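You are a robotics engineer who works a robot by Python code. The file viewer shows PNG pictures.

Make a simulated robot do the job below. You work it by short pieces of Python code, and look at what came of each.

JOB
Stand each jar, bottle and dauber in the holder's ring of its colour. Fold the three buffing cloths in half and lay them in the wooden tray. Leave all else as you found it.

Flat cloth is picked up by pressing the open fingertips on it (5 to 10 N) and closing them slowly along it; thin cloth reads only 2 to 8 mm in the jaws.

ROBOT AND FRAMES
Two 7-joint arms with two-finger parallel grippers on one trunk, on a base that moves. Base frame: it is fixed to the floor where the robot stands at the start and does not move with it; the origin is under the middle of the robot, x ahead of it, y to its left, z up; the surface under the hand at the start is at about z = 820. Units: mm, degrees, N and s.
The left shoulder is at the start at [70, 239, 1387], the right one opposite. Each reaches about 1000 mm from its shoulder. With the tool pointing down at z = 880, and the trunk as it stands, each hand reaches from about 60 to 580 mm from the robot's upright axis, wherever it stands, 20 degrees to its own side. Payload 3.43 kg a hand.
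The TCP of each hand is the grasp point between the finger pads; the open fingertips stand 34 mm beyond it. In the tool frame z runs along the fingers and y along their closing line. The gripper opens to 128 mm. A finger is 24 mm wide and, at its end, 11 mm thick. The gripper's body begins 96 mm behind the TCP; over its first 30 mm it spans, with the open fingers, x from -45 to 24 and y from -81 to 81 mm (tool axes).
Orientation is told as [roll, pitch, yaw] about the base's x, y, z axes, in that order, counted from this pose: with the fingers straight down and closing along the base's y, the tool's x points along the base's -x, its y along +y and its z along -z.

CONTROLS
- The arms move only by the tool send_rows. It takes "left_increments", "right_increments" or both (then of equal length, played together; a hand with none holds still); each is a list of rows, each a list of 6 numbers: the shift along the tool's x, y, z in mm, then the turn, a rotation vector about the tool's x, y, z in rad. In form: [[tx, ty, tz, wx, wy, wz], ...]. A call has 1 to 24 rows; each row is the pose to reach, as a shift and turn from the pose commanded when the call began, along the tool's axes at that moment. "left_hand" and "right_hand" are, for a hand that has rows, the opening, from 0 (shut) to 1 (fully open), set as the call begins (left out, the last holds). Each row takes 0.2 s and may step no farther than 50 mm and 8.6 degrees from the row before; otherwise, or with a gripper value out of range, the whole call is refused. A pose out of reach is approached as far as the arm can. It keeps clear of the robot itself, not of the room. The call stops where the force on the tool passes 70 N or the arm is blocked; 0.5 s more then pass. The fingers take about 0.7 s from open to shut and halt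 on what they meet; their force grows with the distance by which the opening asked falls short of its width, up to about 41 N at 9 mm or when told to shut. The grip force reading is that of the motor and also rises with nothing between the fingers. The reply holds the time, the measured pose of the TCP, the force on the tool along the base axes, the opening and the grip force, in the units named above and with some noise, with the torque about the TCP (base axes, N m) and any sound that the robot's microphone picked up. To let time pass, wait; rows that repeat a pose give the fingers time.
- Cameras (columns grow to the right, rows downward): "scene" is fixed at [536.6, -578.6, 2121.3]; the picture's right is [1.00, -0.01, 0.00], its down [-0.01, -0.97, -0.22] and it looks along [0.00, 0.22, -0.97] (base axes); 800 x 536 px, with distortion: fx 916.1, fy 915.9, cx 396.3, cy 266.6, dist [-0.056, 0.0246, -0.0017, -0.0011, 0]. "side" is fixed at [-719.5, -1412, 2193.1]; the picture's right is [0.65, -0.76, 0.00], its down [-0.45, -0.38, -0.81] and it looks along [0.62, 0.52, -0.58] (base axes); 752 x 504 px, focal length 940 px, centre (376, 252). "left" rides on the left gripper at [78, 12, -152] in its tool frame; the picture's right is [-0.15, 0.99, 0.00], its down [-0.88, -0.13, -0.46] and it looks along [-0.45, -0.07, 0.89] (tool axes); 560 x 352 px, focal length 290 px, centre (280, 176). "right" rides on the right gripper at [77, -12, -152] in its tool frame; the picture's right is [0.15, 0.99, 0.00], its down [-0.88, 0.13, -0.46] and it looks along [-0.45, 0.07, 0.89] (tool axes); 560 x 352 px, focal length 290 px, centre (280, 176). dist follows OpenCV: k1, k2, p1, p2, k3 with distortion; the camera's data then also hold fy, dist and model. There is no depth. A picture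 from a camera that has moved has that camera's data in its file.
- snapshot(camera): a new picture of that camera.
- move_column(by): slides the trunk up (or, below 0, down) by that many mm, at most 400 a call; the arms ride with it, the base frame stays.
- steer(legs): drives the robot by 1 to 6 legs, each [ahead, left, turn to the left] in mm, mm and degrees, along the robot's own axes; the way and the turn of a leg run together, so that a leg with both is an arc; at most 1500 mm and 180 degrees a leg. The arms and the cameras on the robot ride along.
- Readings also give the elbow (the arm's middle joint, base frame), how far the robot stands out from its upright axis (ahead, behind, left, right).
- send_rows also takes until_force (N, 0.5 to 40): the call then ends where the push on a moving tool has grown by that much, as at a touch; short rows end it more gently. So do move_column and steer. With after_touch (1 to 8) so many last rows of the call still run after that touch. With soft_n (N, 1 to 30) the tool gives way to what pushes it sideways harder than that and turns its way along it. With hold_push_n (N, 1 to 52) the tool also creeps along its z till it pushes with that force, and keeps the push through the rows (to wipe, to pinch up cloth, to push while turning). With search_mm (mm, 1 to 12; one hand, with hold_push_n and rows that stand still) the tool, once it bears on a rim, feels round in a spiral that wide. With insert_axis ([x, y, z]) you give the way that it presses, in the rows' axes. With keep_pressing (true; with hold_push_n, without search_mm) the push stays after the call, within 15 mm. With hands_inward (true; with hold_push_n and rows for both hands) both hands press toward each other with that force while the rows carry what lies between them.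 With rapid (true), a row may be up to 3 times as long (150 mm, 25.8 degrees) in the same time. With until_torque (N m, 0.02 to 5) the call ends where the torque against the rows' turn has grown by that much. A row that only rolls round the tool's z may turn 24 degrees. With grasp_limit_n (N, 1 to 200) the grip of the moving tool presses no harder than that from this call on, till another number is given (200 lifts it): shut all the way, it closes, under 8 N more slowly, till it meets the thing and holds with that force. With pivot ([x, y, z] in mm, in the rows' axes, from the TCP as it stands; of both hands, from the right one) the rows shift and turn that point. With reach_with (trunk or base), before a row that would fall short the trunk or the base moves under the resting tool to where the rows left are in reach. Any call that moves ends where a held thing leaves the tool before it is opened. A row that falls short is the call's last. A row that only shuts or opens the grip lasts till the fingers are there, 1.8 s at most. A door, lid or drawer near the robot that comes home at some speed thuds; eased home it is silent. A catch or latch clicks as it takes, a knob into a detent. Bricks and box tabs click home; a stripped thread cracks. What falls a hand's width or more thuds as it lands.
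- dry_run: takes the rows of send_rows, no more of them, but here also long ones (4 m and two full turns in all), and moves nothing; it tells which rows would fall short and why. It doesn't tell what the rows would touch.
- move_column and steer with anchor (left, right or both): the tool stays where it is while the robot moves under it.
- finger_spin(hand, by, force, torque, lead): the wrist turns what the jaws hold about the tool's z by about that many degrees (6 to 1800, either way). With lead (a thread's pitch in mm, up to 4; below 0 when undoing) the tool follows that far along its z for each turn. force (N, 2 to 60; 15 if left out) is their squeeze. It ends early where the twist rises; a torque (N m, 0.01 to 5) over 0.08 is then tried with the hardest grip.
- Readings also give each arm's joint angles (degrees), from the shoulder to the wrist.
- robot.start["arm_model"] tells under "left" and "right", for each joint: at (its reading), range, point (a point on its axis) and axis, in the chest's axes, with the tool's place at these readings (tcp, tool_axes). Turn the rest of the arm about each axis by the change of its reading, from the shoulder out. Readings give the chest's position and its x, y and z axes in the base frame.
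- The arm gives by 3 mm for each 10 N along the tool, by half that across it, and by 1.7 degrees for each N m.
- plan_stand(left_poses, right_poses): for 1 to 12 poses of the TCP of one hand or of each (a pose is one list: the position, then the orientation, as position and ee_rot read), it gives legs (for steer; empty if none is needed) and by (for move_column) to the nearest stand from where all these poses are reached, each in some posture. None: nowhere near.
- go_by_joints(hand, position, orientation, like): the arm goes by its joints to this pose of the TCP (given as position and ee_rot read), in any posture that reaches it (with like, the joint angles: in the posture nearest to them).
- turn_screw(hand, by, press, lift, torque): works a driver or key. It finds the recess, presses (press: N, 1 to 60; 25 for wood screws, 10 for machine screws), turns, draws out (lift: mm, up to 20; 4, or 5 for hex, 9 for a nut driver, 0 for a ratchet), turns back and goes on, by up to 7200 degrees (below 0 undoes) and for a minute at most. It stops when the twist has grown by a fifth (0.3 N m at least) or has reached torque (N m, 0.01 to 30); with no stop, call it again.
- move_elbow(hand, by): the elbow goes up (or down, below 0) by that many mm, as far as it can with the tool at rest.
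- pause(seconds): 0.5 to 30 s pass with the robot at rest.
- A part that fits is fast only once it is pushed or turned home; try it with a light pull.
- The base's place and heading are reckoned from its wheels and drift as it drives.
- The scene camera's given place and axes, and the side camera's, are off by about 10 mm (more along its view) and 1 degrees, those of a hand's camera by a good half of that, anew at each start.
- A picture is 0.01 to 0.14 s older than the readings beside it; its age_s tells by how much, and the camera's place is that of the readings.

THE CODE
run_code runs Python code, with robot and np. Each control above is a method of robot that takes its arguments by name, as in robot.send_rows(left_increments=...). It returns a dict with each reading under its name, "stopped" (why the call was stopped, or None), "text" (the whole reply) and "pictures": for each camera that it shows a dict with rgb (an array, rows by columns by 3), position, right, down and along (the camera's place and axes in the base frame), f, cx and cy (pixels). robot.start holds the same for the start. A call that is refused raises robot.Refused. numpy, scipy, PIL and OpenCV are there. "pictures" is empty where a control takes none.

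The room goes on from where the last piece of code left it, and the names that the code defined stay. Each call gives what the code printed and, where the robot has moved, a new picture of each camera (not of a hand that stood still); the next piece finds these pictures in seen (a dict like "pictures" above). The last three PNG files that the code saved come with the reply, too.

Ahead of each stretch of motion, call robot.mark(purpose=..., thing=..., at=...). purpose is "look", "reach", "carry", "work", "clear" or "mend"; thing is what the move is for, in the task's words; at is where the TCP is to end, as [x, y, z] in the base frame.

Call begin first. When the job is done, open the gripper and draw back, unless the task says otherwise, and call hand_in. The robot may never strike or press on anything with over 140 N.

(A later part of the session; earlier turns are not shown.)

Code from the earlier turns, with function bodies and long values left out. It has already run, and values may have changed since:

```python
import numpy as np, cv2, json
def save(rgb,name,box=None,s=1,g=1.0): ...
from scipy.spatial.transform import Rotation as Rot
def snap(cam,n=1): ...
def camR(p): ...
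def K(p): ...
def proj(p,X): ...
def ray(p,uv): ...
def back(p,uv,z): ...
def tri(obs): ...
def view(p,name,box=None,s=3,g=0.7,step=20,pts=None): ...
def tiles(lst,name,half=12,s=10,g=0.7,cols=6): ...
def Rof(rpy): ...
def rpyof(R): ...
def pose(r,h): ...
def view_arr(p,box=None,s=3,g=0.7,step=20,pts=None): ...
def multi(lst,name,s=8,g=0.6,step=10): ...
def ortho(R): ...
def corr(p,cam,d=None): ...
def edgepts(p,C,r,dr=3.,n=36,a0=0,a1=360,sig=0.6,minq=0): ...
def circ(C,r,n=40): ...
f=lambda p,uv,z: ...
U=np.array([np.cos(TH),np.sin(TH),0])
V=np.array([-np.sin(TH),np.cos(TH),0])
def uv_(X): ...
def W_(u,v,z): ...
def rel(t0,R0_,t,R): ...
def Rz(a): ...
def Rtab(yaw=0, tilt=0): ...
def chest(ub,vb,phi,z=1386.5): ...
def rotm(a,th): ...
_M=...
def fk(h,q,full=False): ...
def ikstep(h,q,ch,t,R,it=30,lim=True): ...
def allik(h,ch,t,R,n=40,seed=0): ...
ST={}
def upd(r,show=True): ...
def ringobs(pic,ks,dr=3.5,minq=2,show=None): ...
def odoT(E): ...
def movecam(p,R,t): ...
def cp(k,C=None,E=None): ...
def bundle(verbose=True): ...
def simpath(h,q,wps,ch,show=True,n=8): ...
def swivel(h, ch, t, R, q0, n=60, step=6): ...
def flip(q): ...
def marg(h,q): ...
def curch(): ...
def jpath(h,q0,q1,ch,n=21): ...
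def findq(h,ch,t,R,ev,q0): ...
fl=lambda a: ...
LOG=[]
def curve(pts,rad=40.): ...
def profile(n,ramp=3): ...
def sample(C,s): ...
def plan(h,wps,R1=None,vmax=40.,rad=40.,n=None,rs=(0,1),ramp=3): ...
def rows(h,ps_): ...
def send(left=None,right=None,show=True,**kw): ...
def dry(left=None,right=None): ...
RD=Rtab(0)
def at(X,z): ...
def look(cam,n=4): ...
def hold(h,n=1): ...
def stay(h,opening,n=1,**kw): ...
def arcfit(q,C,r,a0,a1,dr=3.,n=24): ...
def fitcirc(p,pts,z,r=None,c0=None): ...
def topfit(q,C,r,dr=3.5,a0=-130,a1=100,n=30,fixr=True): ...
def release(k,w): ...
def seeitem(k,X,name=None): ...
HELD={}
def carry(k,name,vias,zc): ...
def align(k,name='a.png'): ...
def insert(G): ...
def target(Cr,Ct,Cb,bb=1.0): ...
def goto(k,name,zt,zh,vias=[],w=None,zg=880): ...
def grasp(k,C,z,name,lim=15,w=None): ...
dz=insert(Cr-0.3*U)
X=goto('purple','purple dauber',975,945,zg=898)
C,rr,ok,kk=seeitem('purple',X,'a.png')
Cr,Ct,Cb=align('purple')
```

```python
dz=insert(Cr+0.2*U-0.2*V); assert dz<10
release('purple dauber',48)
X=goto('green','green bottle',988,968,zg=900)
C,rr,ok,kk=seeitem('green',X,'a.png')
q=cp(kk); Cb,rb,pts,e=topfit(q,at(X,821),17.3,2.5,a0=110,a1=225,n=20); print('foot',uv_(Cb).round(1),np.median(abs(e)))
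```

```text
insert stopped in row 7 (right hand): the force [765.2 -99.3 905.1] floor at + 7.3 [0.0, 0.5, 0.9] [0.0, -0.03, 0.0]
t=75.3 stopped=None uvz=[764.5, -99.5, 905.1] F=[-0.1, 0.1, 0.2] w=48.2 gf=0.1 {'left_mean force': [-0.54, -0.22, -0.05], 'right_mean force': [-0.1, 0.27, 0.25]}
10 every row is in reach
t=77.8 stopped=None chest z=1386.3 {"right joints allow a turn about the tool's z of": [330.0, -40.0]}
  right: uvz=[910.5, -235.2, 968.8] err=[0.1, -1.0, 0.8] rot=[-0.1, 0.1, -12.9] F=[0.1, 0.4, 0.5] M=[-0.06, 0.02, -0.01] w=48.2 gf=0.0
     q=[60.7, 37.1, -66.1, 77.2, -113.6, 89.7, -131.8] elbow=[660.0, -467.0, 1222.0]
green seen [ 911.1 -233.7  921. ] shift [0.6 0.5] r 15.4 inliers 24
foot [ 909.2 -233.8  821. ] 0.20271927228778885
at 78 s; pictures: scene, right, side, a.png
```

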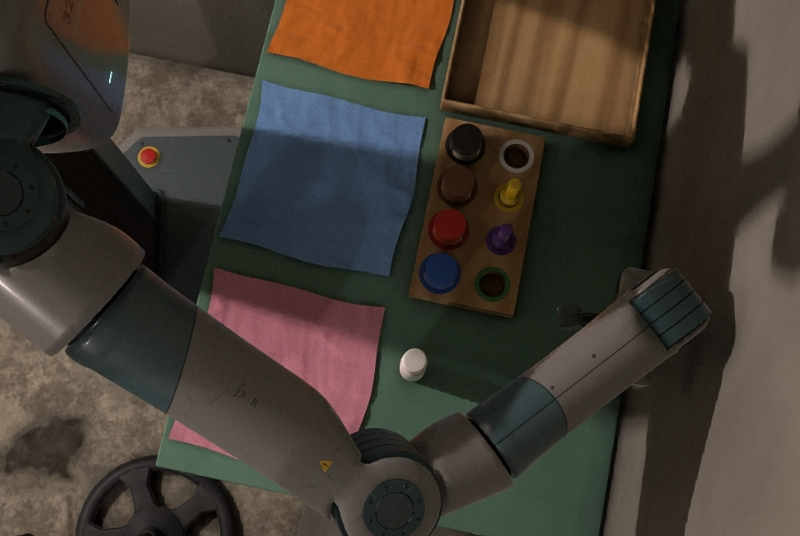

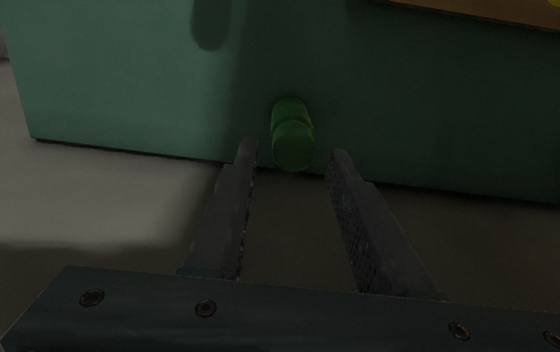

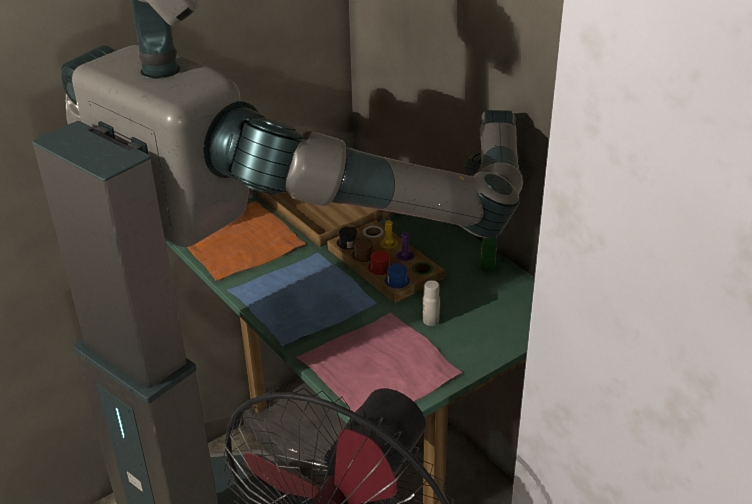

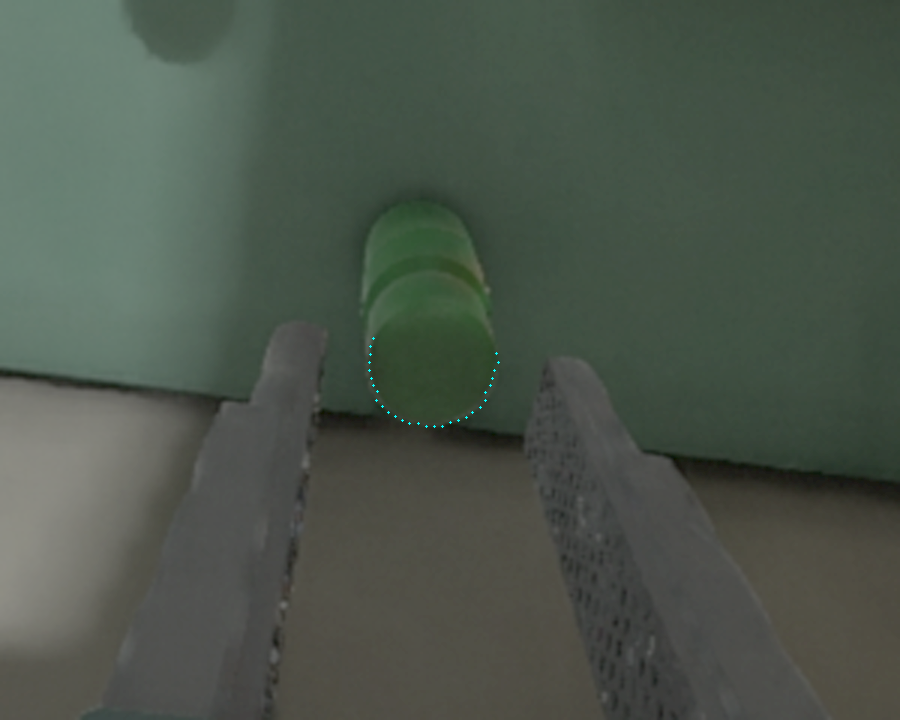

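```python
grasp('green',W_(910.6,-233.9,921),896,'green bottle'); assert 31<HELD['w']<38
r=carry('green','green bottle',[],946)
Cr,Ct,Cb=align('green')
```

```text
t=79.3 stopped=None chest z=1386.3 {"right joints allow a turn about the tool's z of": [330.0, -40.0]}
  right: uvz=[910.4, -233.6, 895.6] err=[-0.2, 0.3, -0.4] rot=[-0.1, 0.1, -12.9] F=[0.3, 0.2, 0.2] M=[-0.03, 0.05, 0.01] w=48.2 gf=0.1
     q=[56.7, 34.2, -68.2, 70.1, -116.2, 82.4, -134.6] elbow=[653.0, -449.0, 1193.0]
t=80.9 stopped=None uvz=[910.6, -233.5, 895.6] F=[0.4, 0.3, 0.6] w=34.6 gf=12.0 {'left_mean force': [-0.73, -0.34, -0.35], 'right_mean force': [0.38, 0.14, 0.28]}
9 every row is in reach
t=83.2 stopped=None chest z=1386.0 {"right joints allow a turn about the tool's z of": [300.0, -70.0]}
  right: uvz=[764.4, -163.0, 926.8] err=[-0.0, 0.8, -0.3] rot=[0.0, 0.1, -12.9] F=[0.6, 0.0, -0.4] M=[0.0, 0.11, 0.0] w=34.6 gf=11.7
     q=[51.5, 37.3, -69.4, 102.2, -120.2, 91.6, -108.1] elbow=[629.0, -475.0, 1172.0]
ring [ 764.7 -164.2  843.8] vs model [ 1.5 -0.4] rel [ 0.3 -1.2] 0.09 | top rel [-0.4  0. ] 0.11 | bottom rel [-0.9  0.1] 0.06 off -0.0
at 83 s; pictures: scene, right, side, a.png
```

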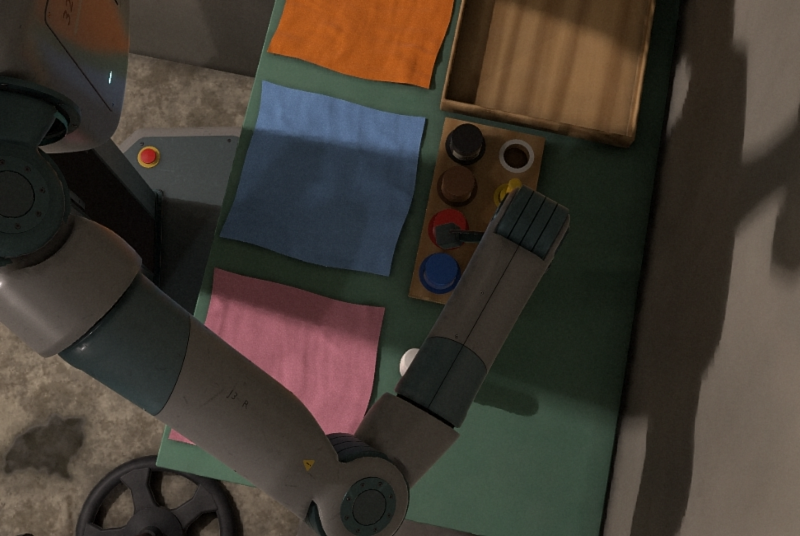

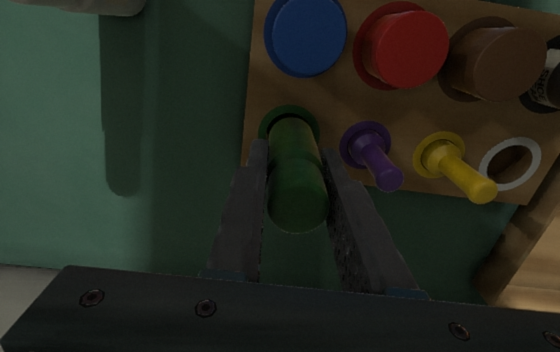

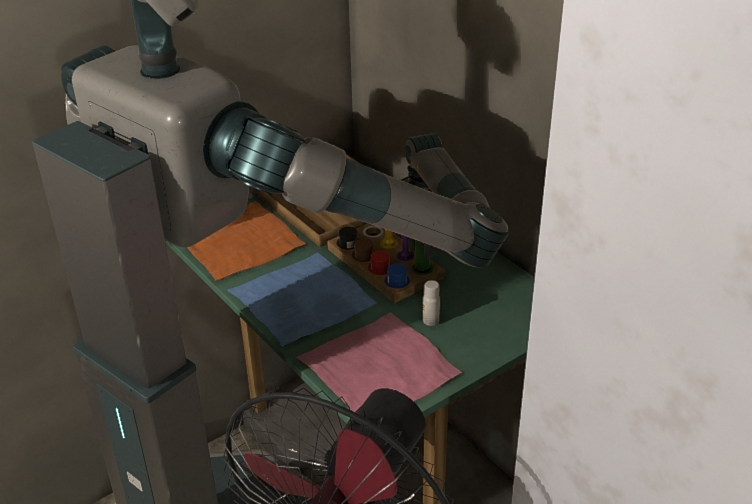

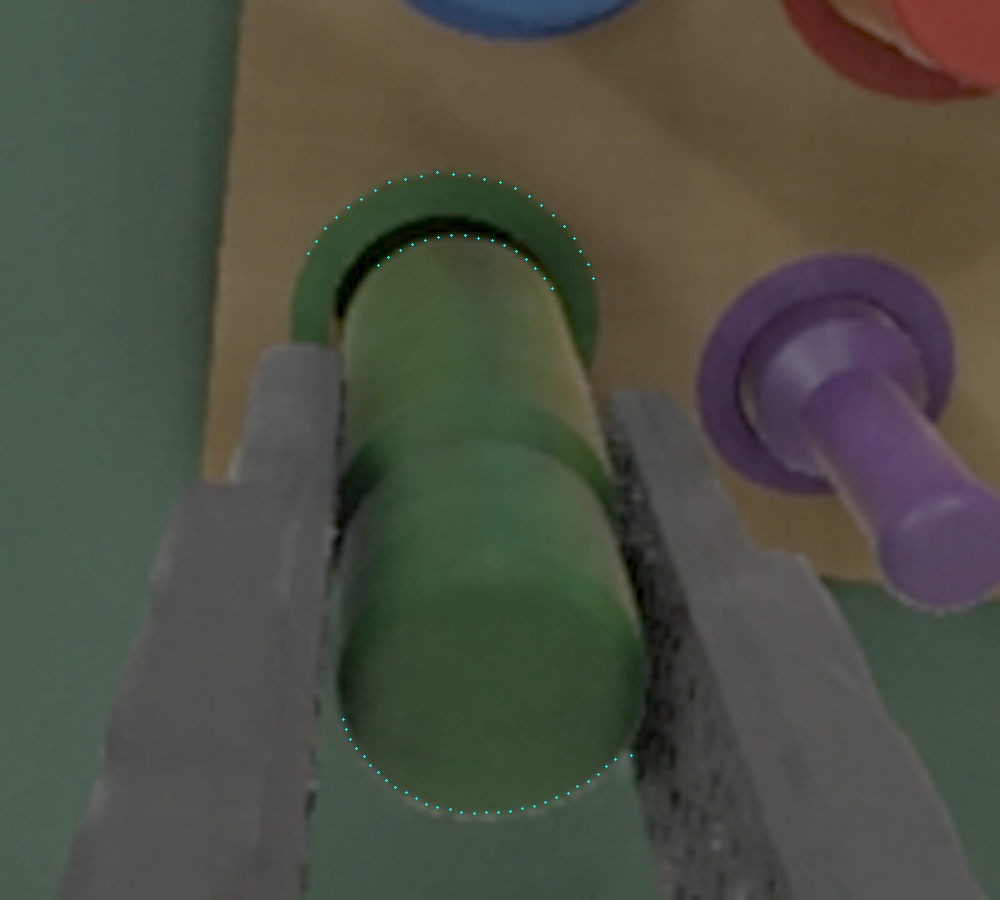

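```python
dz=insert(target(Cr,Ct,Cb)); assert dz<10
release('green bottle',48)
X=goto('white','white bottle',1008,968,zg=896)
C,rr,ok,kk=seeitem('white',X,'a.png')
q=cp(kk); Cb,rb,pts,e=topfit(q,at(X,821),17.3,2.5,a0=110,a1=225,n=20); print('foot',uv_(Cb).round(1),np.median(abs(e)))
```

```text
insert stopped in row 7 (right hand): the force [ 764.6 -164.5  903.3] floor at + 7.7 [0.5, 0.8, 0.5] [-0.09, 0.1, 0.01]
t=86.0 stopped=None uvz=[764.6, -164.7, 903.2] F=[0.3, 0.4, 0.3] w=47.6 gf=0.0 {'left_mean force': [-0.02, 0.28, -0.47], 'right_mean force': [0.46, 0.51, 0.39]}
10 every row is in reach
t=88.9 stopped=None chest z=1386.0 {"right joints allow a turn about the tool's z of": [290.0, -70.0]}
  right: uvz=[676.0, -301.8, 968.0] err=[-0.1, -0.2, 0.0] rot=[0.1, -0.2, -12.9] F=[0.3, 0.2, 0.4] M=[-0.03, 0.07, 0.0] w=47.6 gf=0.0
     q=[45.6, 60.1, -66.7, 125.3, -116.6, 88.5, -106.0] elbow=[551.0, -617.0, 1228.0]
white seen [ 676.3 -301.7  921. ] shift [ 0.3 -0.1] r 16.0 inliers 28
foot [ 675.6 -301.6  821. ] 0.12359532056960987
at 89 s; pictures: scene, right, side, a.png
```

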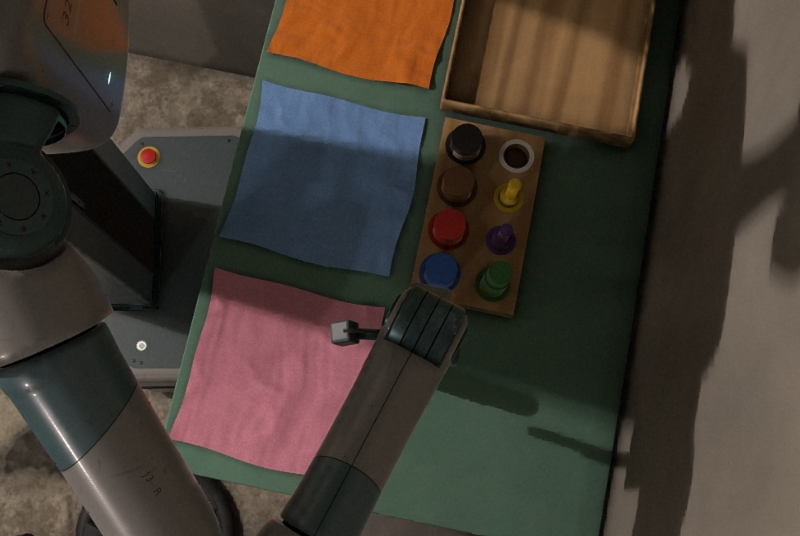

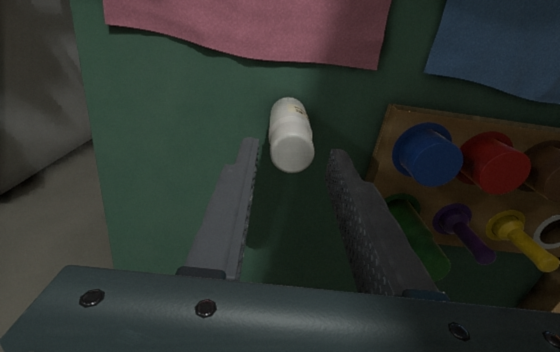

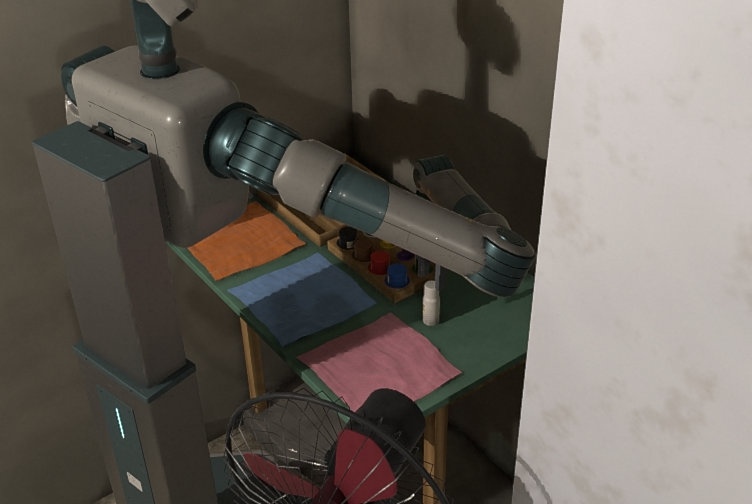

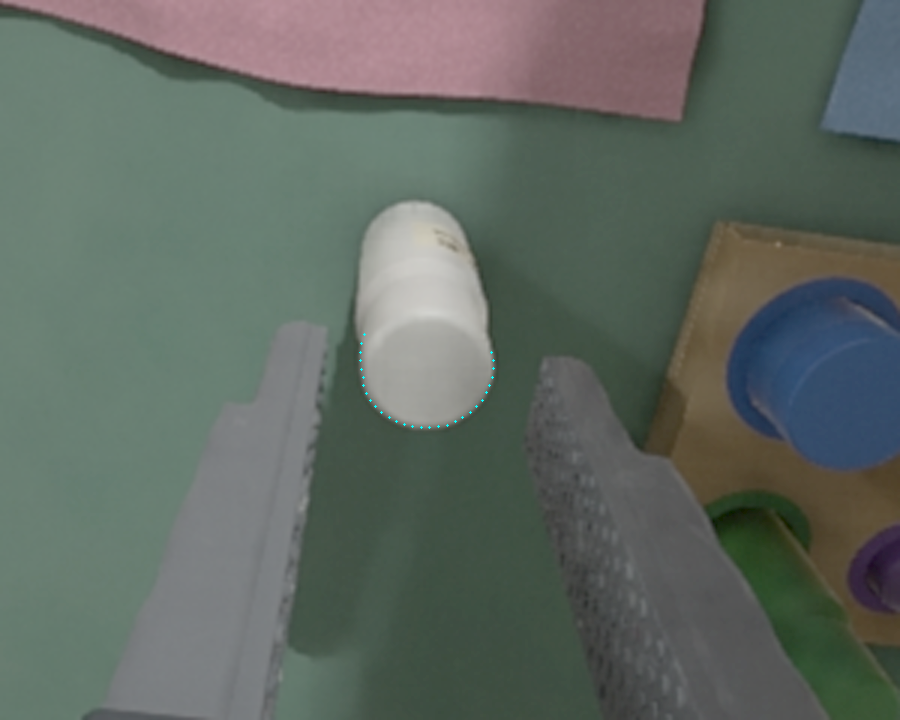

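```python
grasp('white',C,896,'white bottle'); assert 31<HELD['w']<38
r=carry('white','white bottle',[W_(700,-150,996)],996)
Cr,Ct,Cb=align('white')
```

```text
t=90.4 stopped=None chest z=1386.0 {"right joints allow a turn about the tool's z of": [310.0, -70.0]}
  right: uvz=[676.5, -300.9, 896.3] err=[0.1, 0.8, 0.3] rot=[0.1, 0.1, -12.9] F=[0.7, 0.4, 0.2] M=[-0.08, 0.12, 0.01] w=47.6 gf=0.1
     q=[40.3, 57.4, -69.7, 118.4, -123.2, 82.0, -108.4] elbow=[543.0, -606.0, 1198.0]
t=92.0 stopped=None uvz=[676.5, -301.3, 896.1] F=[0.3, 0.4, 0.6] w=34.6 gf=12.0 {'left_mean force': [-0.24, 0.15, -0.8], 'right_mean force': [0.44, 0.46, 0.48]}
16 every row is in reach
t=96.6 stopped=None chest z=1386.0 {"right joints allow a turn about the tool's z of": [300.0, -70.0]}
  right: uvz=[764.1, 31.0, 927.3] err=[-0.2, 0.1, -0.3] rot=[-0.1, 0.0, -12.9] F=[0.5, 0.5, -0.4] M=[-0.09, 0.1, 0.02] w=34.6 gf=12.3
     q=[58.8, 13.6, -76.4, 83.7, -120.8, 91.5, -101.0] elbow=[669.0, -296.0, 1173.0]
ring [764.4  30.4 843.9] vs model [ 1.2 -0.5] rel [ 0.2 -0.6] 0.07 | top rel [ 1.3 -0.2] 0.06 | bottom rel [-0.5 -0.5] 0.05 off -0.1
at 97 s; pictures: scene, right, side, a.png
```

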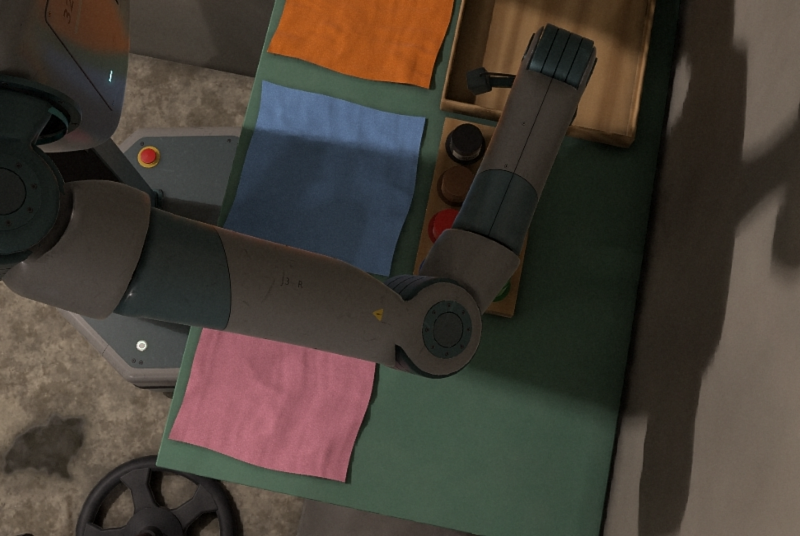

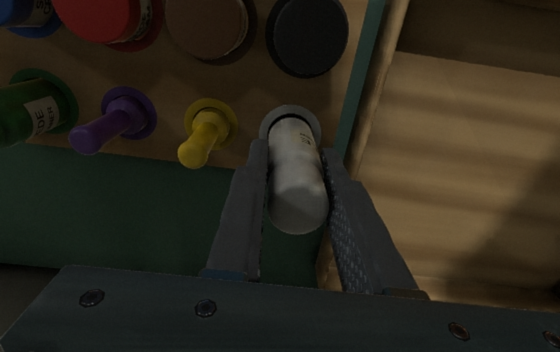

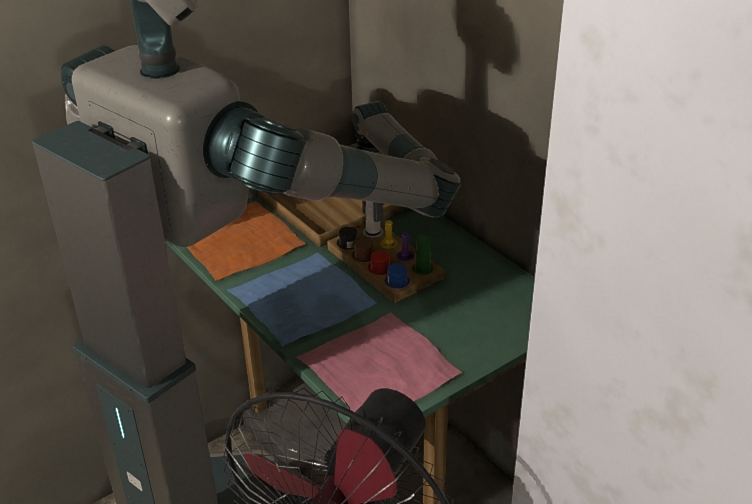

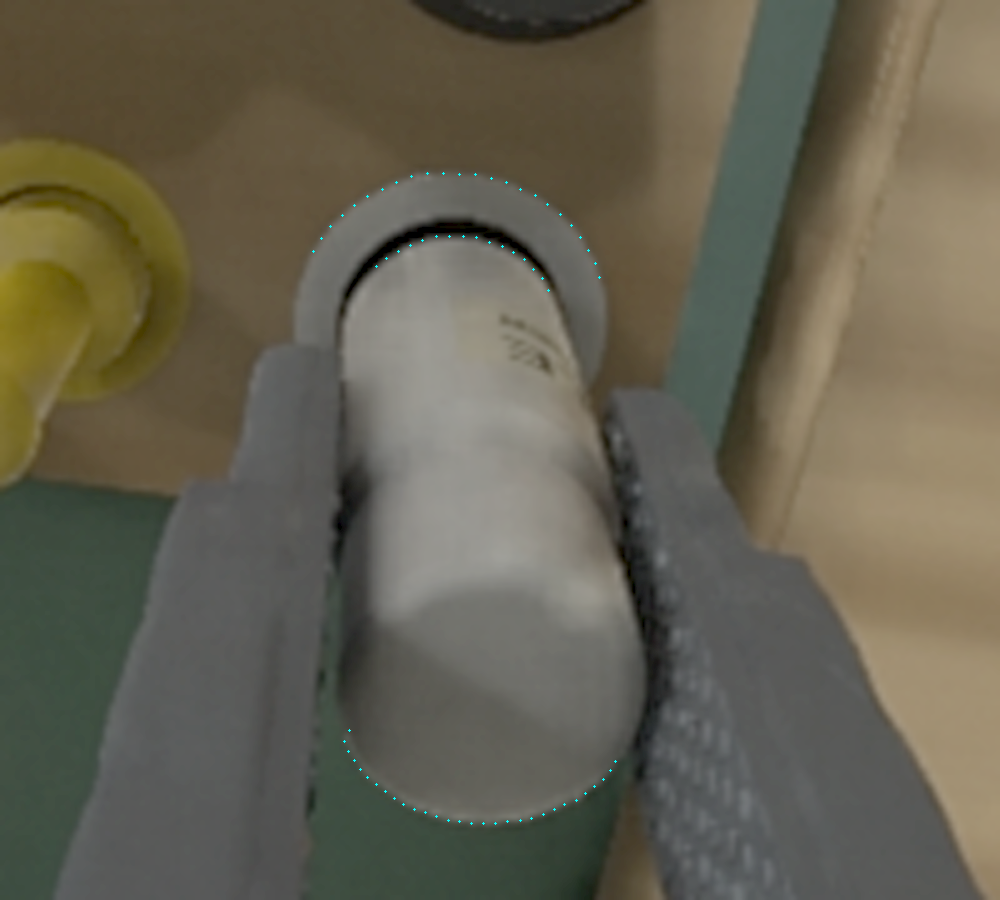

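```python
dz=insert(Cr-0.3*U); assert dz<10
release('white bottle',46)
def chof(s): return np.array(s['chest position'])+np.array([3.4,-2.7,-2.2]),ortho(np.array(s['chest axes']).T)
def nullv(h,q):
    T,Rt,P_,ax=fk(h,q,True); J=np.r_[np.cross(ax,T-P_).T/300,ax.T]; nv=np.linalg.svd(J)[2][-1]
    de=np.cross(ax[:3],P_[3]-P_[:3]).T@nv[:3]
    return nv if de[2]>0 else -nv
for b,l,rr_,a in LOG:
    if rr_ is None: continue
    q=np.array(b['right_joint angles']); c=chof(b); tend,Rend=pose(a,'right')
    path=rr_ if a['stopped'] is None else [(tend,Rend)]
    for t,R in path+[(tend,Rend)]: q,e,pts=ikstep('right',q,c,t,R)
    qa=np.array(a['right_joint angles']); nv=nullv('right',qa)
    print(len(path),round(a['t']-b['t'],1),'q',qa.round(0),'null drift',round((qa-q)@nv,1),'elb',uv_(a['right_elbow']).round(0),'pred',uv_(pts[3]).round(0))
```

```text
insert stopped in row 7 (right hand): the force [764.3  30.  904.1] floor at + 8.0 [0.3, 0.4, 0.1] [0.0, 0.05, 0.01]
t=99.0 stopped=None uvz=[764.3, 29.6, 903.9] F=[0.3, 0.2, 0.2] w=45.6 gf=0.0 {'left_mean force': [-0.23, -0.03, -0.39], 'right_mean force': [0.53, 0.32, 0.17]}
11 3.5 q [  40.   45.  -52.  104. -123.   96. -122.] null drift 20.7 elb [ 575. -535. 1151.] pred [ 556. -509. 1105.]
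7 2.0 q [  33.   50.  -51.  103. -124.   88. -126.] null drift -0.5 elb [ 536. -575. 1150.] pred [ 540. -575. 1149.]
10 2.6 q [  38.   36.  -60.  114. -129.  100. -104.] null drift 5.4 elb [ 578. -484. 1114.] pred [ 573. -478. 1100.]
1 2.0 q [  37.   36.  -61.  111. -131.   97. -105.] null drift 0.5 elb [ 573. -484. 1108.] pred [ 574. -482. 1105.]
10 2.5 q [  54.   26.  -59.   72. -124.   91. -130.] null drift 0.5 elb [ 655. -396. 1167.] pred [ 657. -394. 1165.]
2 1.0 q [  52.   25.  -61.   68. -125.   87. -132.] null drift 0.8 elb [ 649. -388. 1155.] pred [ 651. -386. 1152.]
11 2.7 q [  44.   29.  -66.  109. -128.   99.  -99.] null drift 4.2 elb [ 607. -427. 1115.] pred [ 603. -423. 1104.]
1 2.1 q [  42.   29.  -68.  106. -130.   96. -100.] null drift 0.6 elb [ 601. -427. 1108.] pred [ 603. -425. 1106.]
11 2.7 q [  49.   48.  -59.   83. -116.   85. -137.] null drift 1.2 elb [ 601. -545. 1198.] pred [ 604. -542. 1194.]
2 1.0 q [  47.   46.  -61.   80. -118.   82. -139.] null drift 0.4 elb [ 600. -534. 1182.] pred [ 603. -533. 1180.]
15 4.0 q [  49.   22.  -72.  103. -128.   97.  -95.] null drift 3.9 elb [ 630. -367. 1123.] pred [ 626. -364. 1113.]
1 2.1 q [  48.   22.  -74.  101. -129.   95.  -96.] null drift 0.6 elb [ 626. -368. 1117.] pred [ 627. -366. 1115.]
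10 2.5 q [  63.    9.  -69.   50. -120.   84. -129.] null drift 0.6 elb [ 681. -256. 1204.] pred [ 683. -252. 1202.]
2 1.0 q [  62.    6.  -70.   44. -121.   80. -132.] null drift 0.7 elb [ 672. -240. 1192.] pred [ 675. -236. 1190.]
12 2.9 q [  51.   14.  -74.   95. -128.   97.  -94.] null drift -1.7 elb [ 636. -306. 1126.] pred [ 643. -305. 1127.]
1 2.1 q [  50.   14.  -75.   93. -129.   94.  -94.] null drift 0.6 elb [ 632. -305. 1119.] pred [ 633. -303. 1116.]
9 2.2 q [  64.    5.  -71.   56. -120.   88. -120.] null drift 1.5 elb [ 678. -229. 1209.] pred [ 679. -225. 1205.]
2 1.0 q [  62.    3.  -72.   50. -122.   83. -123.] null drift 0.9 elb [ 666. -214. 1193.] pred [ 669. -210. 1191.]
8 2.6 q [  54.   21.  -70.   92. -123.   95. -104.] null drift 0.4 elb [ 654. -359. 1156.] pred [ 657. -357. 1153.]
1 2.1 q [  53.   21.  -72.   90. -124.   92. -105.] null drift 0.5 elb [ 649. -355. 1148.] pred [ 652. -353. 1145.]
9 2.3 q [  63.   19.  -69.   63. -118.   88. -127.] null drift 1.4 elb [ 686. -333. 1211.] pred [ 689. -330. 1207.]
2 1.0 q [  61.   17.  -70.   57. -119.   83. -130.] null drift 0.6 elb [ 679. -319. 1193.] pred [ 681. -317. 1190.]
9 2.3 q [  53.   30.  -70.   98. -121.   94. -105.] null drift -1.8 elb [ 645. -419. 1162.] pred [ 651. -418. 1165.]
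1 2.1 q [  52.   29.  -71.   96. -123.   91. -106.] null drift 0.4 elb [ 641. -417. 1153.] pred [ 643. -415. 1151.]
10 2.5 q [  61.   37.  -66.   77. -114.   90. -132.] null drift 0.6 elb [ 660. -467. 1222.] pred [ 663. -464. 1219.]
5 1.5 q [  57.   34.  -68.   70. -116.   82. -135.] null drift 0.7 elb [ 653. -449. 1193.] pred [ 656. -447. 1190.]
9 2.3 q [  52.   37.  -69.  102. -120.   92. -108.] null drift -0.8 elb [ 629. -475. 1172.] pred [ 633. -474. 1172.]
1 2.1 q [  50.   37.  -70.  100. -122.   89. -109.] null drift 0.3 elb [ 624. -474. 1163.] pred [ 627. -473. 1161.]
10 2.9 q [  46.   60.  -67.  125. -117.   88. -106.] null drift 1.5 elb [ 551. -617. 1228.] pred [ 552. -617. 1225.]
5 1.5 q [  40.   57.  -70.  118. -123.   82. -108.] null drift -0.1 elb [ 543. -606. 1198.] pred [ 546. -606. 1197.]
16 4.6 q [  59.   14.  -76.   84. -121.   92. -101.] null drift 4.3 elb [ 669. -296. 1173.] pred [ 665. -292. 1163.]
1 2.1 q [  58.   13.  -78.   82. -122.   89. -102.] null drift 0.5 elb [ 663. -295. 1165.] pred [ 666. -292. 1162.]
at 99 s; pictures: scene, right, side
```

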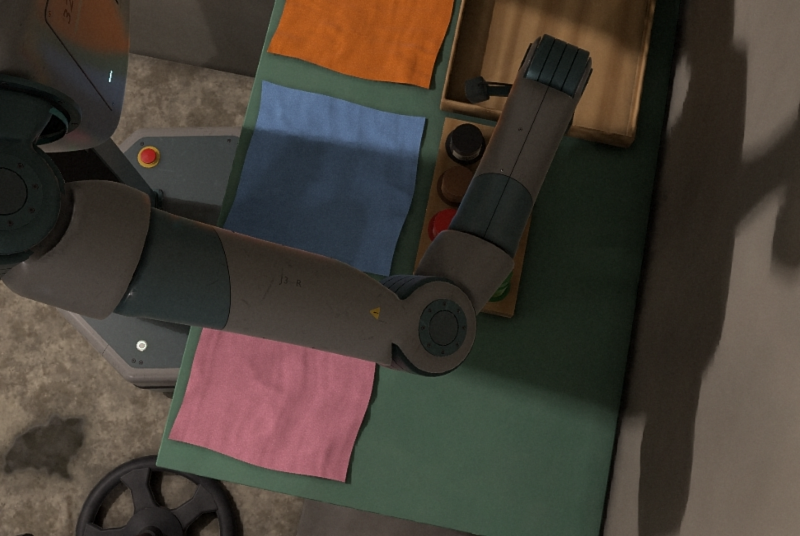

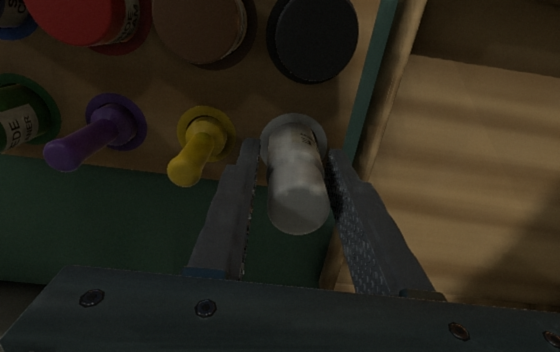

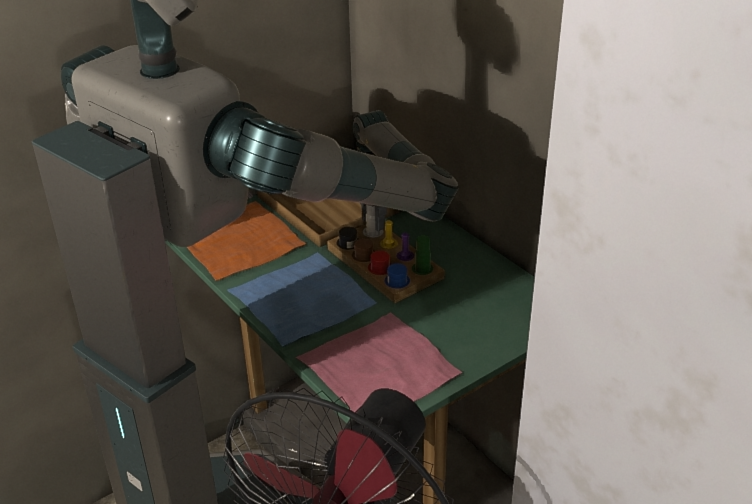

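```python
for h in _M:
    _M[h]=_M[h][:5]+(np.array([[-58,162],[-18,140],[-140,140],[8,138],[-156,156],[-99.5,99.5],[-166,166.]]),)
def tip(u,v,z,tilt,h):
    R=Rtab(90 if h=='left' else -90,tilt); return W_(u,v,z)-34*R[:,2],R
def seq(vc,ufree=850):
    return [('pre',495,vc,880,15),('pinch',495,vc,821,0),('l1',495,vc,870,14),('lift',520,vc,985,32),('via',600,max(vc,200),985,32),('far',ufree,240,975,32),('touch',ufree,240,940,32),('end',ufree-120,240,835,32),('up',ufree-140,240,930,32),('back',600,200,960,32)]
def simall(st,z=1456,show=False,half=107):
    c=chest(*st,z=z); out={}
    for h,sg in(('left',1),('right',-1)):
        q=np.array(ST[h+'_joint angles']); T,R=fk(h,q); t0=c[1]@T+c[0]; R0_=c[1]@R; E=[];er=0;Q=[]
        for ci,vc in enumerate((243,-45,-343)):
            for nm,u,v,zz,tl in seq(vc):
                if ci==2 and nm=='back': continue
                t,R=tip(u,v+sg*half,zz,tl,h); rv=Rot.from_matrix(R0_.T@R).as_rotvec(); n=max(2,int(np.linalg.norm(t-t0)/45),int(np.linalg.norm(rv)*7))
                for s in np.linspace(0,1,n+1)[1:]:
                    q,e,pts=ikstep(h,q,c,t0+(t-t0)*s,R0_@Rot.from_rotvec(rv*s).as_matrix()); E.append(uv_(pts[3])); Q.append(q); er=max(er,e)
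                t0,R0_=t,R
                if show: print(h,vc,nm,q.round(0),E[-1].round(0),'robot frame',(c[1].T@(pts[3]-c[0])).round(0),round(e))
        E=np.array(E); out[h]=dict(vmax=round(E[:,1].max()),vmin=round(E[:,1].min()),zmin=round(E[:,2].min()),err=round(er))
    return out
for st in [(175,-93,12.85),(175,-150,12.85),(175,-200,12.85),(120,-200,12.85),(175,-200,25),(140,-200,25),(175,-200,35),(175,-200,0)]:
    print(st,simall(st))
```

```text
(175, -93, 12.85) {'left': {'vmax': 522, 'vmin': 71, 'zmin': 1063, 'err': 117}, 'right': {'vmax': -71, 'vmin': -682, 'zmin': 1049, 'err': 360}}
(175, -150, 12.85) {'left': {'vmax': 480, 'vmin': 27, 'zmin': 1067, 'err': 151}, 'right': {'vmax': -125, 'vmin': -710, 'zmin': 1050, 'err': 369}}
(175, -200, 12.85) {'left': {'vmax': 444, 'vmin': 0, 'zmin': 1068, 'err': 323}, 'right': {'vmax': -176, 'vmin': -772, 'zmin': 1050, 'err': 375}}
(120, -200, 12.85) {'left': {'vmax': 452, 'vmin': 62, 'zmin': 1070, 'err': 193}, 'right': {'vmax': -175, 'vmin': -819, 'zmin': 1050, 'err': 358}}
(175, -200, 25) {'left': {'vmax': 444, 'vmin': 60, 'zmin': 1060, 'err': 182}, 'right': {'vmax': -83, 'vmin': -785, 'zmin': 1048, 'err': 382}}
(140, -200, 25) {'left': {'vmax': 456, 'vmin': 76, 'zmin': 1060, 'err': 151}, 'right': {'vmax': -103, 'vmin': -785, 'zmin': 1048, 'err': 543}}
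(175, -200, 35) {'left': {'vmax': 445, 'vmin': 72, 'zmin': 1059, 'err': 127}, 'right': {'vmax': -42, 'vmin': -741, 'zmin': 1046, 'err': 393}}
(175, -200, 0) {'left': {'vmax': 451, 'vmin': -77, 'zmin': 1066, 'err': 317}, 'right': {'vmax': -276, 'vmin': -844, 'zmin': 1060, 'err': 894}}
at 99 s; pictures: none, as the robot has not moved
```

```python
print(simall((175,-200,12.85),show=True))
```

```text
left 243 pre [ -12.   35.    9.  111. -141.   85.  -98.] [  95.  284. 1109.] robot frame [  26.  492. -347.] 0
left 243 pinch [  -1.   34.   -2.   96. -146.   93.  -97.] [ 162.  289. 1100.] robot frame [  93.  482. -356.] 0
left 243 l1 [ -11.   35.    7.  109. -142.   84.  -97.] [  98.  287. 1109.] robot frame [  29.  494. -347.] 0
left 243 lift [ -18.   36.   20.  123. -134.   78.  -97.] [  58.  286. 1122.] robot frame [ -10.  502. -334.] 0
left 243 via [  -4.   36.   10.  116. -138.   80.  -95.] [ 139.  300. 1110.] robot frame [  72.  497. -346.] 0
left 243 far [  32.   24.   -9.   75. -148.   74. -101.] [ 383.  271. 1143.] robot frame [ 304.  415. -313.] 0
left 243 touch [  31.   23.   -9.   71. -148.   69. -103.] [ 381.  263. 1136.] robot frame [ 300.  408. -320.] 0
left 243 end [  13.   26.   -6.   80. -145.   60. -105.] [ 261.  259. 1088.] robot frame [ 182.  430. -368.] 0
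left 243 up [  11.   31.   -3.   96. -144.   73.  -98.] [ 239.  286. 1101.] robot frame [ 167.  462. -355.] 0
left 243 back [  -6.   34.    5.  118. -143.   77.  -90.] [ 131.  286. 1102.] robot frame [  61.  486. -354.] 0
left -45 pre [  50.   45. -107.  129. -156.   76.   -5.] [ 364.  379. 1242.] robot frame [ 309.  524. -214.] 6
left -45 pinch [  52.   40. -108.  114. -137.   69.  -14.] [ 399.  353. 1235.] robot frame [ 337.  491. -221.] 0
left -45 l1 [  50.   45. -108.  128. -156.   74.   -4.] [ 367.  376. 1240.] robot frame [ 311.  521. -216.] 2
left -45 lift [   7.   71.  -58.  138. -156.   70.  -13.] [ 137.  444. 1294.] robot frame [ 102.  639. -162.] 323
left -45 via [  -2.   57.  -15.  121. -139.   63.  -67.] [ 132.  400. 1214.] robot frame [  87.  597. -242.] 0
left -45 far [  37.   35.  -30.   75. -136.   65.  -89.] [ 370.  331. 1186.] robot frame [ 304.  477. -270.] 0
left -45 touch [  36.   34.  -30.   71. -137.   61.  -91.] [ 370.  321. 1176.] robot frame [ 302.  467. -280.] 0
left -45 end [  17.   39.  -28.   80. -138.   49.  -89.] [ 257.  331. 1139.] robot frame [ 194.  502. -317.] 0
left -45 up [  15.   47.  -24.   96. -136.   60.  -81.] [ 230.  369. 1171.] robot frame [ 176.  544. -285.] 0
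left -45 back [  -3.   56.  -17.  118. -141.   61.  -68.] [ 131.  395. 1207.] robot frame [  85.  592. -249.] 0
left -343 pre [  66.  -10. -128.  112. -139.   80.   37.] [ 576.   39. 1269.] robot frame [ 440.  146. -187.] 0
left -343 pinch [  64.   -8. -127.   98. -124.   64.   19.] [ 568.   52. 1253.] robot frame [ 435.  160. -203.] 0
left -343 l1 [  66.  -10. -130.  111. -138.   77.   37.] [ 576.   36. 1270.] robot frame [ 439.  143. -186.] 0
left -343 lift [  73.  -15. -127.  125. -144.   99.   49.] [ 594.    0. 1322.] robot frame [ 449.  104. -134.] 0
left -343 via [  -1.   59.  -17.  121. -139.   62.  -65.] [ 134.  408. 1225.] robot frame [  91.  604. -231.] 0
left -343 far [  37.   36.  -31.   75. -135.   64.  -88.] [ 369.  335. 1190.] robot frame [ 304.  481. -266.] 0
left -343 touch [  36.   35.  -32.   71. -136.   60.  -90.] [ 370.  325. 1180.] robot frame [ 303.  471. -276.] 0
left -343 end [  18.   40.  -29.   80. -137.   48.  -87.] [ 258.  336. 1143.] robot frame [ 196.  506. -313.] 0
left -343 up [  16.   48.  -26.   96. -136.   59.  -80.] [ 230.  374. 1177.] robot frame [ 178.  549. -279.] 0
right 243 pre [  38.  -18.  -90.   77. -156.   97.   15.] [ 500. -203. 1146.] robot frame [ 312.  -74. -310.] 10
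right 243 pinch [  43.  -18.  -93.   63. -136.   81.    9.] [ 522. -198. 1164.] robot frame [ 334.  -74. -292.] 7
right 243 l1 [  38.  -18.  -90.   75. -156.   95.   14.] [ 497. -204. 1143.] robot frame [ 309.  -74. -313.] 10
right 243 lift [  60.  -18. -106.   92. -144.  100.   35.] [ 592. -183. 1251.] robot frame [ 406.  -75. -205.] 58
right 243 via [  60.  -18. -101.   83. -147.  100.   26.] [ 593. -183. 1253.] robot frame [ 407.  -74. -203.] 12
right 243 far [  66.  -18.  -96.   45. -141.   72.   -2.] [ 615. -179. 1296.] robot frame [ 430.  -76. -160.] 0
right 243 touch [  61.  -18.  -89.   42. -149.   70.   -4.] [ 598. -181. 1264.] robot frame [ 413.  -73. -192.] 8
right 243 end [  46.  -18.  -90.   48. -156.   73.    5.] [ 538. -195. 1180.] robot frame [ 351.  -74. -276.] 82
right 243 up [  56.  -16.  -95.   65. -154.   87.   11.] [ 585. -198. 1228.] robot frame [ 397.  -87. -228.] 0
right 243 back [  61.  -15. -107.   88. -145.   99.   32.] [ 608. -202. 1255.] robot frame [ 418.  -97. -201.] 0
right -45 pre [  54.   13. -117.  123. -149.   95.   44.] [ 639. -408. 1199.] robot frame [ 402. -304. -257.] 0
right -45 pinch [  54.   17. -114.  111. -136.   75.   31.] [ 639. -438. 1200.] robot frame [ 395. -334. -256.] 0
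right -45 l1 [  54.   13. -117.  121. -148.   92.   43.] [ 639. -410. 1199.] robot frame [ 401. -305. -257.] 0
right -45 lift [  81.  -12. -138.  134. -136.   97.   82.] [ 668. -221. 1372.] robot frame [ 472. -128.  -84.] 0
right -45 via [  73.  -18. -114.   91. -132.   93.   41.] [ 627. -177. 1327.] robot frame [ 442.  -76. -129.] 0
right -45 far [  69.  -18. -101.   45. -135.   70.    1.] [ 619. -176. 1309.] robot frame [ 434.  -74. -147.] 0
right -45 touch [  61.  -18.  -89.   42. -149.   70.   -4.] [ 598. -181. 1264.] robot frame [ 413.  -73. -192.] 8
right -45 end [  46.  -18.  -90.   48. -156.   73.    5.] [ 538. -195. 1180.] robot frame [ 351.  -74. -276.] 82
right -45 up [  56.  -16.  -95.   65. -154.   87.   11.] [ 585. -198. 1228.] robot frame [ 397.  -87. -228.] 0
right -45 back [  61.  -15. -107.   88. -145.   99.   32.] [ 608. -202. 1255.] robot frame [ 418.  -97. -201.] 0
right -343 pre [  70.   51. -140.  138. -156.   72.   34.] [ 622. -669. 1338.] robot frame [ 327. -555. -118.] 81
right -343 pinch [   1.   58.  -56.  125. -150.   75.  -16.] [ 394. -752. 1206.] robot frame [  87. -584. -250.] 0
right -343 l1 [ -46.   40.   -6.  138. -156.   83.  -40.] [ 150. -732. 1204.] robot frame [-147. -511. -252.] 191
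right -343 lift [ -34.  -18.   33.  138. -156.   69. -116.] [  69. -351. 1098.] robot frame [-141. -122. -358.] 111
right -343 via [ -19.  -18.  -15.  106. -156.   43. -103.] [ 169. -303. 1063.] robot frame [ -33.  -97. -393.] 375
right -343 far [  62.  -18.  -84.   45. -152.   76.   -7.] [ 603. -182. 1271.] robot frame [ 418.  -76. -185.] 0
right -343 touch [  61.  -18.  -89.   42. -149.   70.   -4.] [ 598. -181. 1264.] robot frame [ 413.  -73. -192.] 8
right -343 end [  46.  -18.  -90.   48. -156.   73.    5.] [ 538. -195. 1180.] robot frame [ 351.  -74. -276.] 82
right -343 up [  56.  -16.  -95.   65. -154.   87.   11.] [ 585. -198. 1228.] robot frame [ 397.  -87. -228.] 0
{'left': {'vmax': 444, 'vmin': 0, 'zmin': 1068, 'err': 323}, 'right': {'vmax': -176, 'vmin': -772, 'zmin': 1050, 'err': 375}}
at 99 s; pictures: none, as the robot has not moved
```

```python
def seq(vc,ufree=850,tl=10,tr=0,T=30):
    return [('pre',495,vc,870,tl*0.5,0),('pinch',495,vc,821,0,0),('l1',495,vc,870,tl*0.5,0),('lift',510,vc,955,tl,tr),('via',570,max(vc,170),975,tl+5,tr+10),('via2',660,240,980,20,20),('far',ufree,240,970,T,T),('end',ufree-120,240,835,T,T),('up',ufree-140,240,920,T-5,T-5),('back',580,190,930,tl+5,tr+10)]
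def simall(st,z=1456,show=False,half=107,cl=(243,-45,-343),hands=('left','right'),**kw):
    c=chest(*st,z=z); out={}
    for h in hands:
        sg=1 if h=='left' else -1
        q=np.array(ST[h+'_joint angles']); T,R=fk(h,q); t0=c[1]@T+c[0]; R0_=c[1]@R
        for ci,vc in enumerate(cl):
            E=[];er=0
            for nm,u,v,zz,tl,tr in seq(vc,**kw):
                t,R=tip(u,v+sg*half,zz,tl if h=='left' else tr,h); rv=Rot.from_matrix(R0_.T@R).as_rotvec(); n=max(2,int(np.linalg.norm(t-t0)/45),int(np.linalg.norm(rv)*7)); ek=0
                for s in np.linspace(0,1,n+1)[1:]:
                    q,e,pts=ikstep(h,q,c,t0+(t-t0)*s,R0_@Rot.from_rotvec(rv*s).as_matrix()); E.append(uv_(pts[3])); ek=max(ek,e)
                t0,R0_=t,R; er=max(er,ek)
                if show: print(h,vc,nm,q.round(0),E[-1].round(0),round(ek))
            E=np.array(E); out[h[0]+str(ci)]=(round(E[:,1].max() if h=='left' else E[:,1].min()),round(er))
    return out
for st in [(175,-195,20),(175,-195,30),(175,-195,40),(140,-195,30),(140,-195,20),(175,-150,30)]:
    for z in (1386,1456): print(st,z,simall(st,z))
```

```text
(175, -195, 20) 1386 {'l0': (397, 0), 'l1': (461, 0), 'l2': (473, 0), 'r0': (-325, 0), 'r1': (-450, 0), 'r2': (-779, 114)}
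(175, -195, 20) 1456 {'l0': (335, 0), 'l1': (436, 0), 'l2': (465, 0), 'r0': (-325, 0), 'r1': (-469, 0), 'r2': (-761, 57)}
(175, -195, 30) 1386 {'l0': (390, 0), 'l1': (440, 0), 'l2': (457, 0), 'r0': (-241, 0), 'r1': (-422, 40), 'r2': (-744, 144)}
(175, -195, 30) 1456 {'l0': (329, 0), 'l1': (409, 0), 'l2': (446, 0), 'r0': (-241, 0), 'r1': (-445, 0), 'r2': (-758, 82)}
(175, -195, 40) 1386 {'l0': (371, 0), 'l1': (411, 0), 'l2': (431, 26), 'r0': (-191, 0), 'r1': (-392, 82), 'r2': (-696, 167)}
(175, -195, 40) 1456 {'l0': (310, 0), 'l1': (377, 0), 'l2': (417, 0), 'r0': (-205, 0), 'r1': (-413, 29), 'r2': (-688, 101)}
(140, -195, 30) 1386 {'l0': (386, 0), 'l1': (427, 0), 'l2': (446, 0), 'r0': (-241, 0), 'r1': (-444, 18), 'r2': (-729, 477)}
(140, -195, 30) 1456 {'l0': (325, 0), 'l1': (394, 0), 'l2': (431, 0), 'r0': (-241, 0), 'r1': (-462, 0), 'r2': (-730, 56)}
(140, -195, 20) 1386 {'l0': (397, 0), 'l1': (451, 0), 'l2': (465, 0), 'r0': (-325, 0), 'r1': (-467, 0), 'r2': (-771, 81)}
(140, -195, 20) 1456 {'l0': (336, 0), 'l1': (422, 0), 'l2': (454, 0), 'r0': (-324, 0), 'r1': (-481, 0), 'r2': (-755, 29)}
(175, -150, 30) 1386 {'l0': (435, 0), 'l1': (481, 0), 'l2': (493, 23), 'r0': (-200, 0), 'r1': (-420, 74), 'r2': (-711, 144)}
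(175, -150, 30) 1456 {'l0': (374, 0), 'l1': (455, 0), 'l2': (481, 0), 'r0': (-217, 0), 'r1': (-437, 22), 'r2': (-721, 83)}
at 99 s; pictures: none, as the robot has not moved
```

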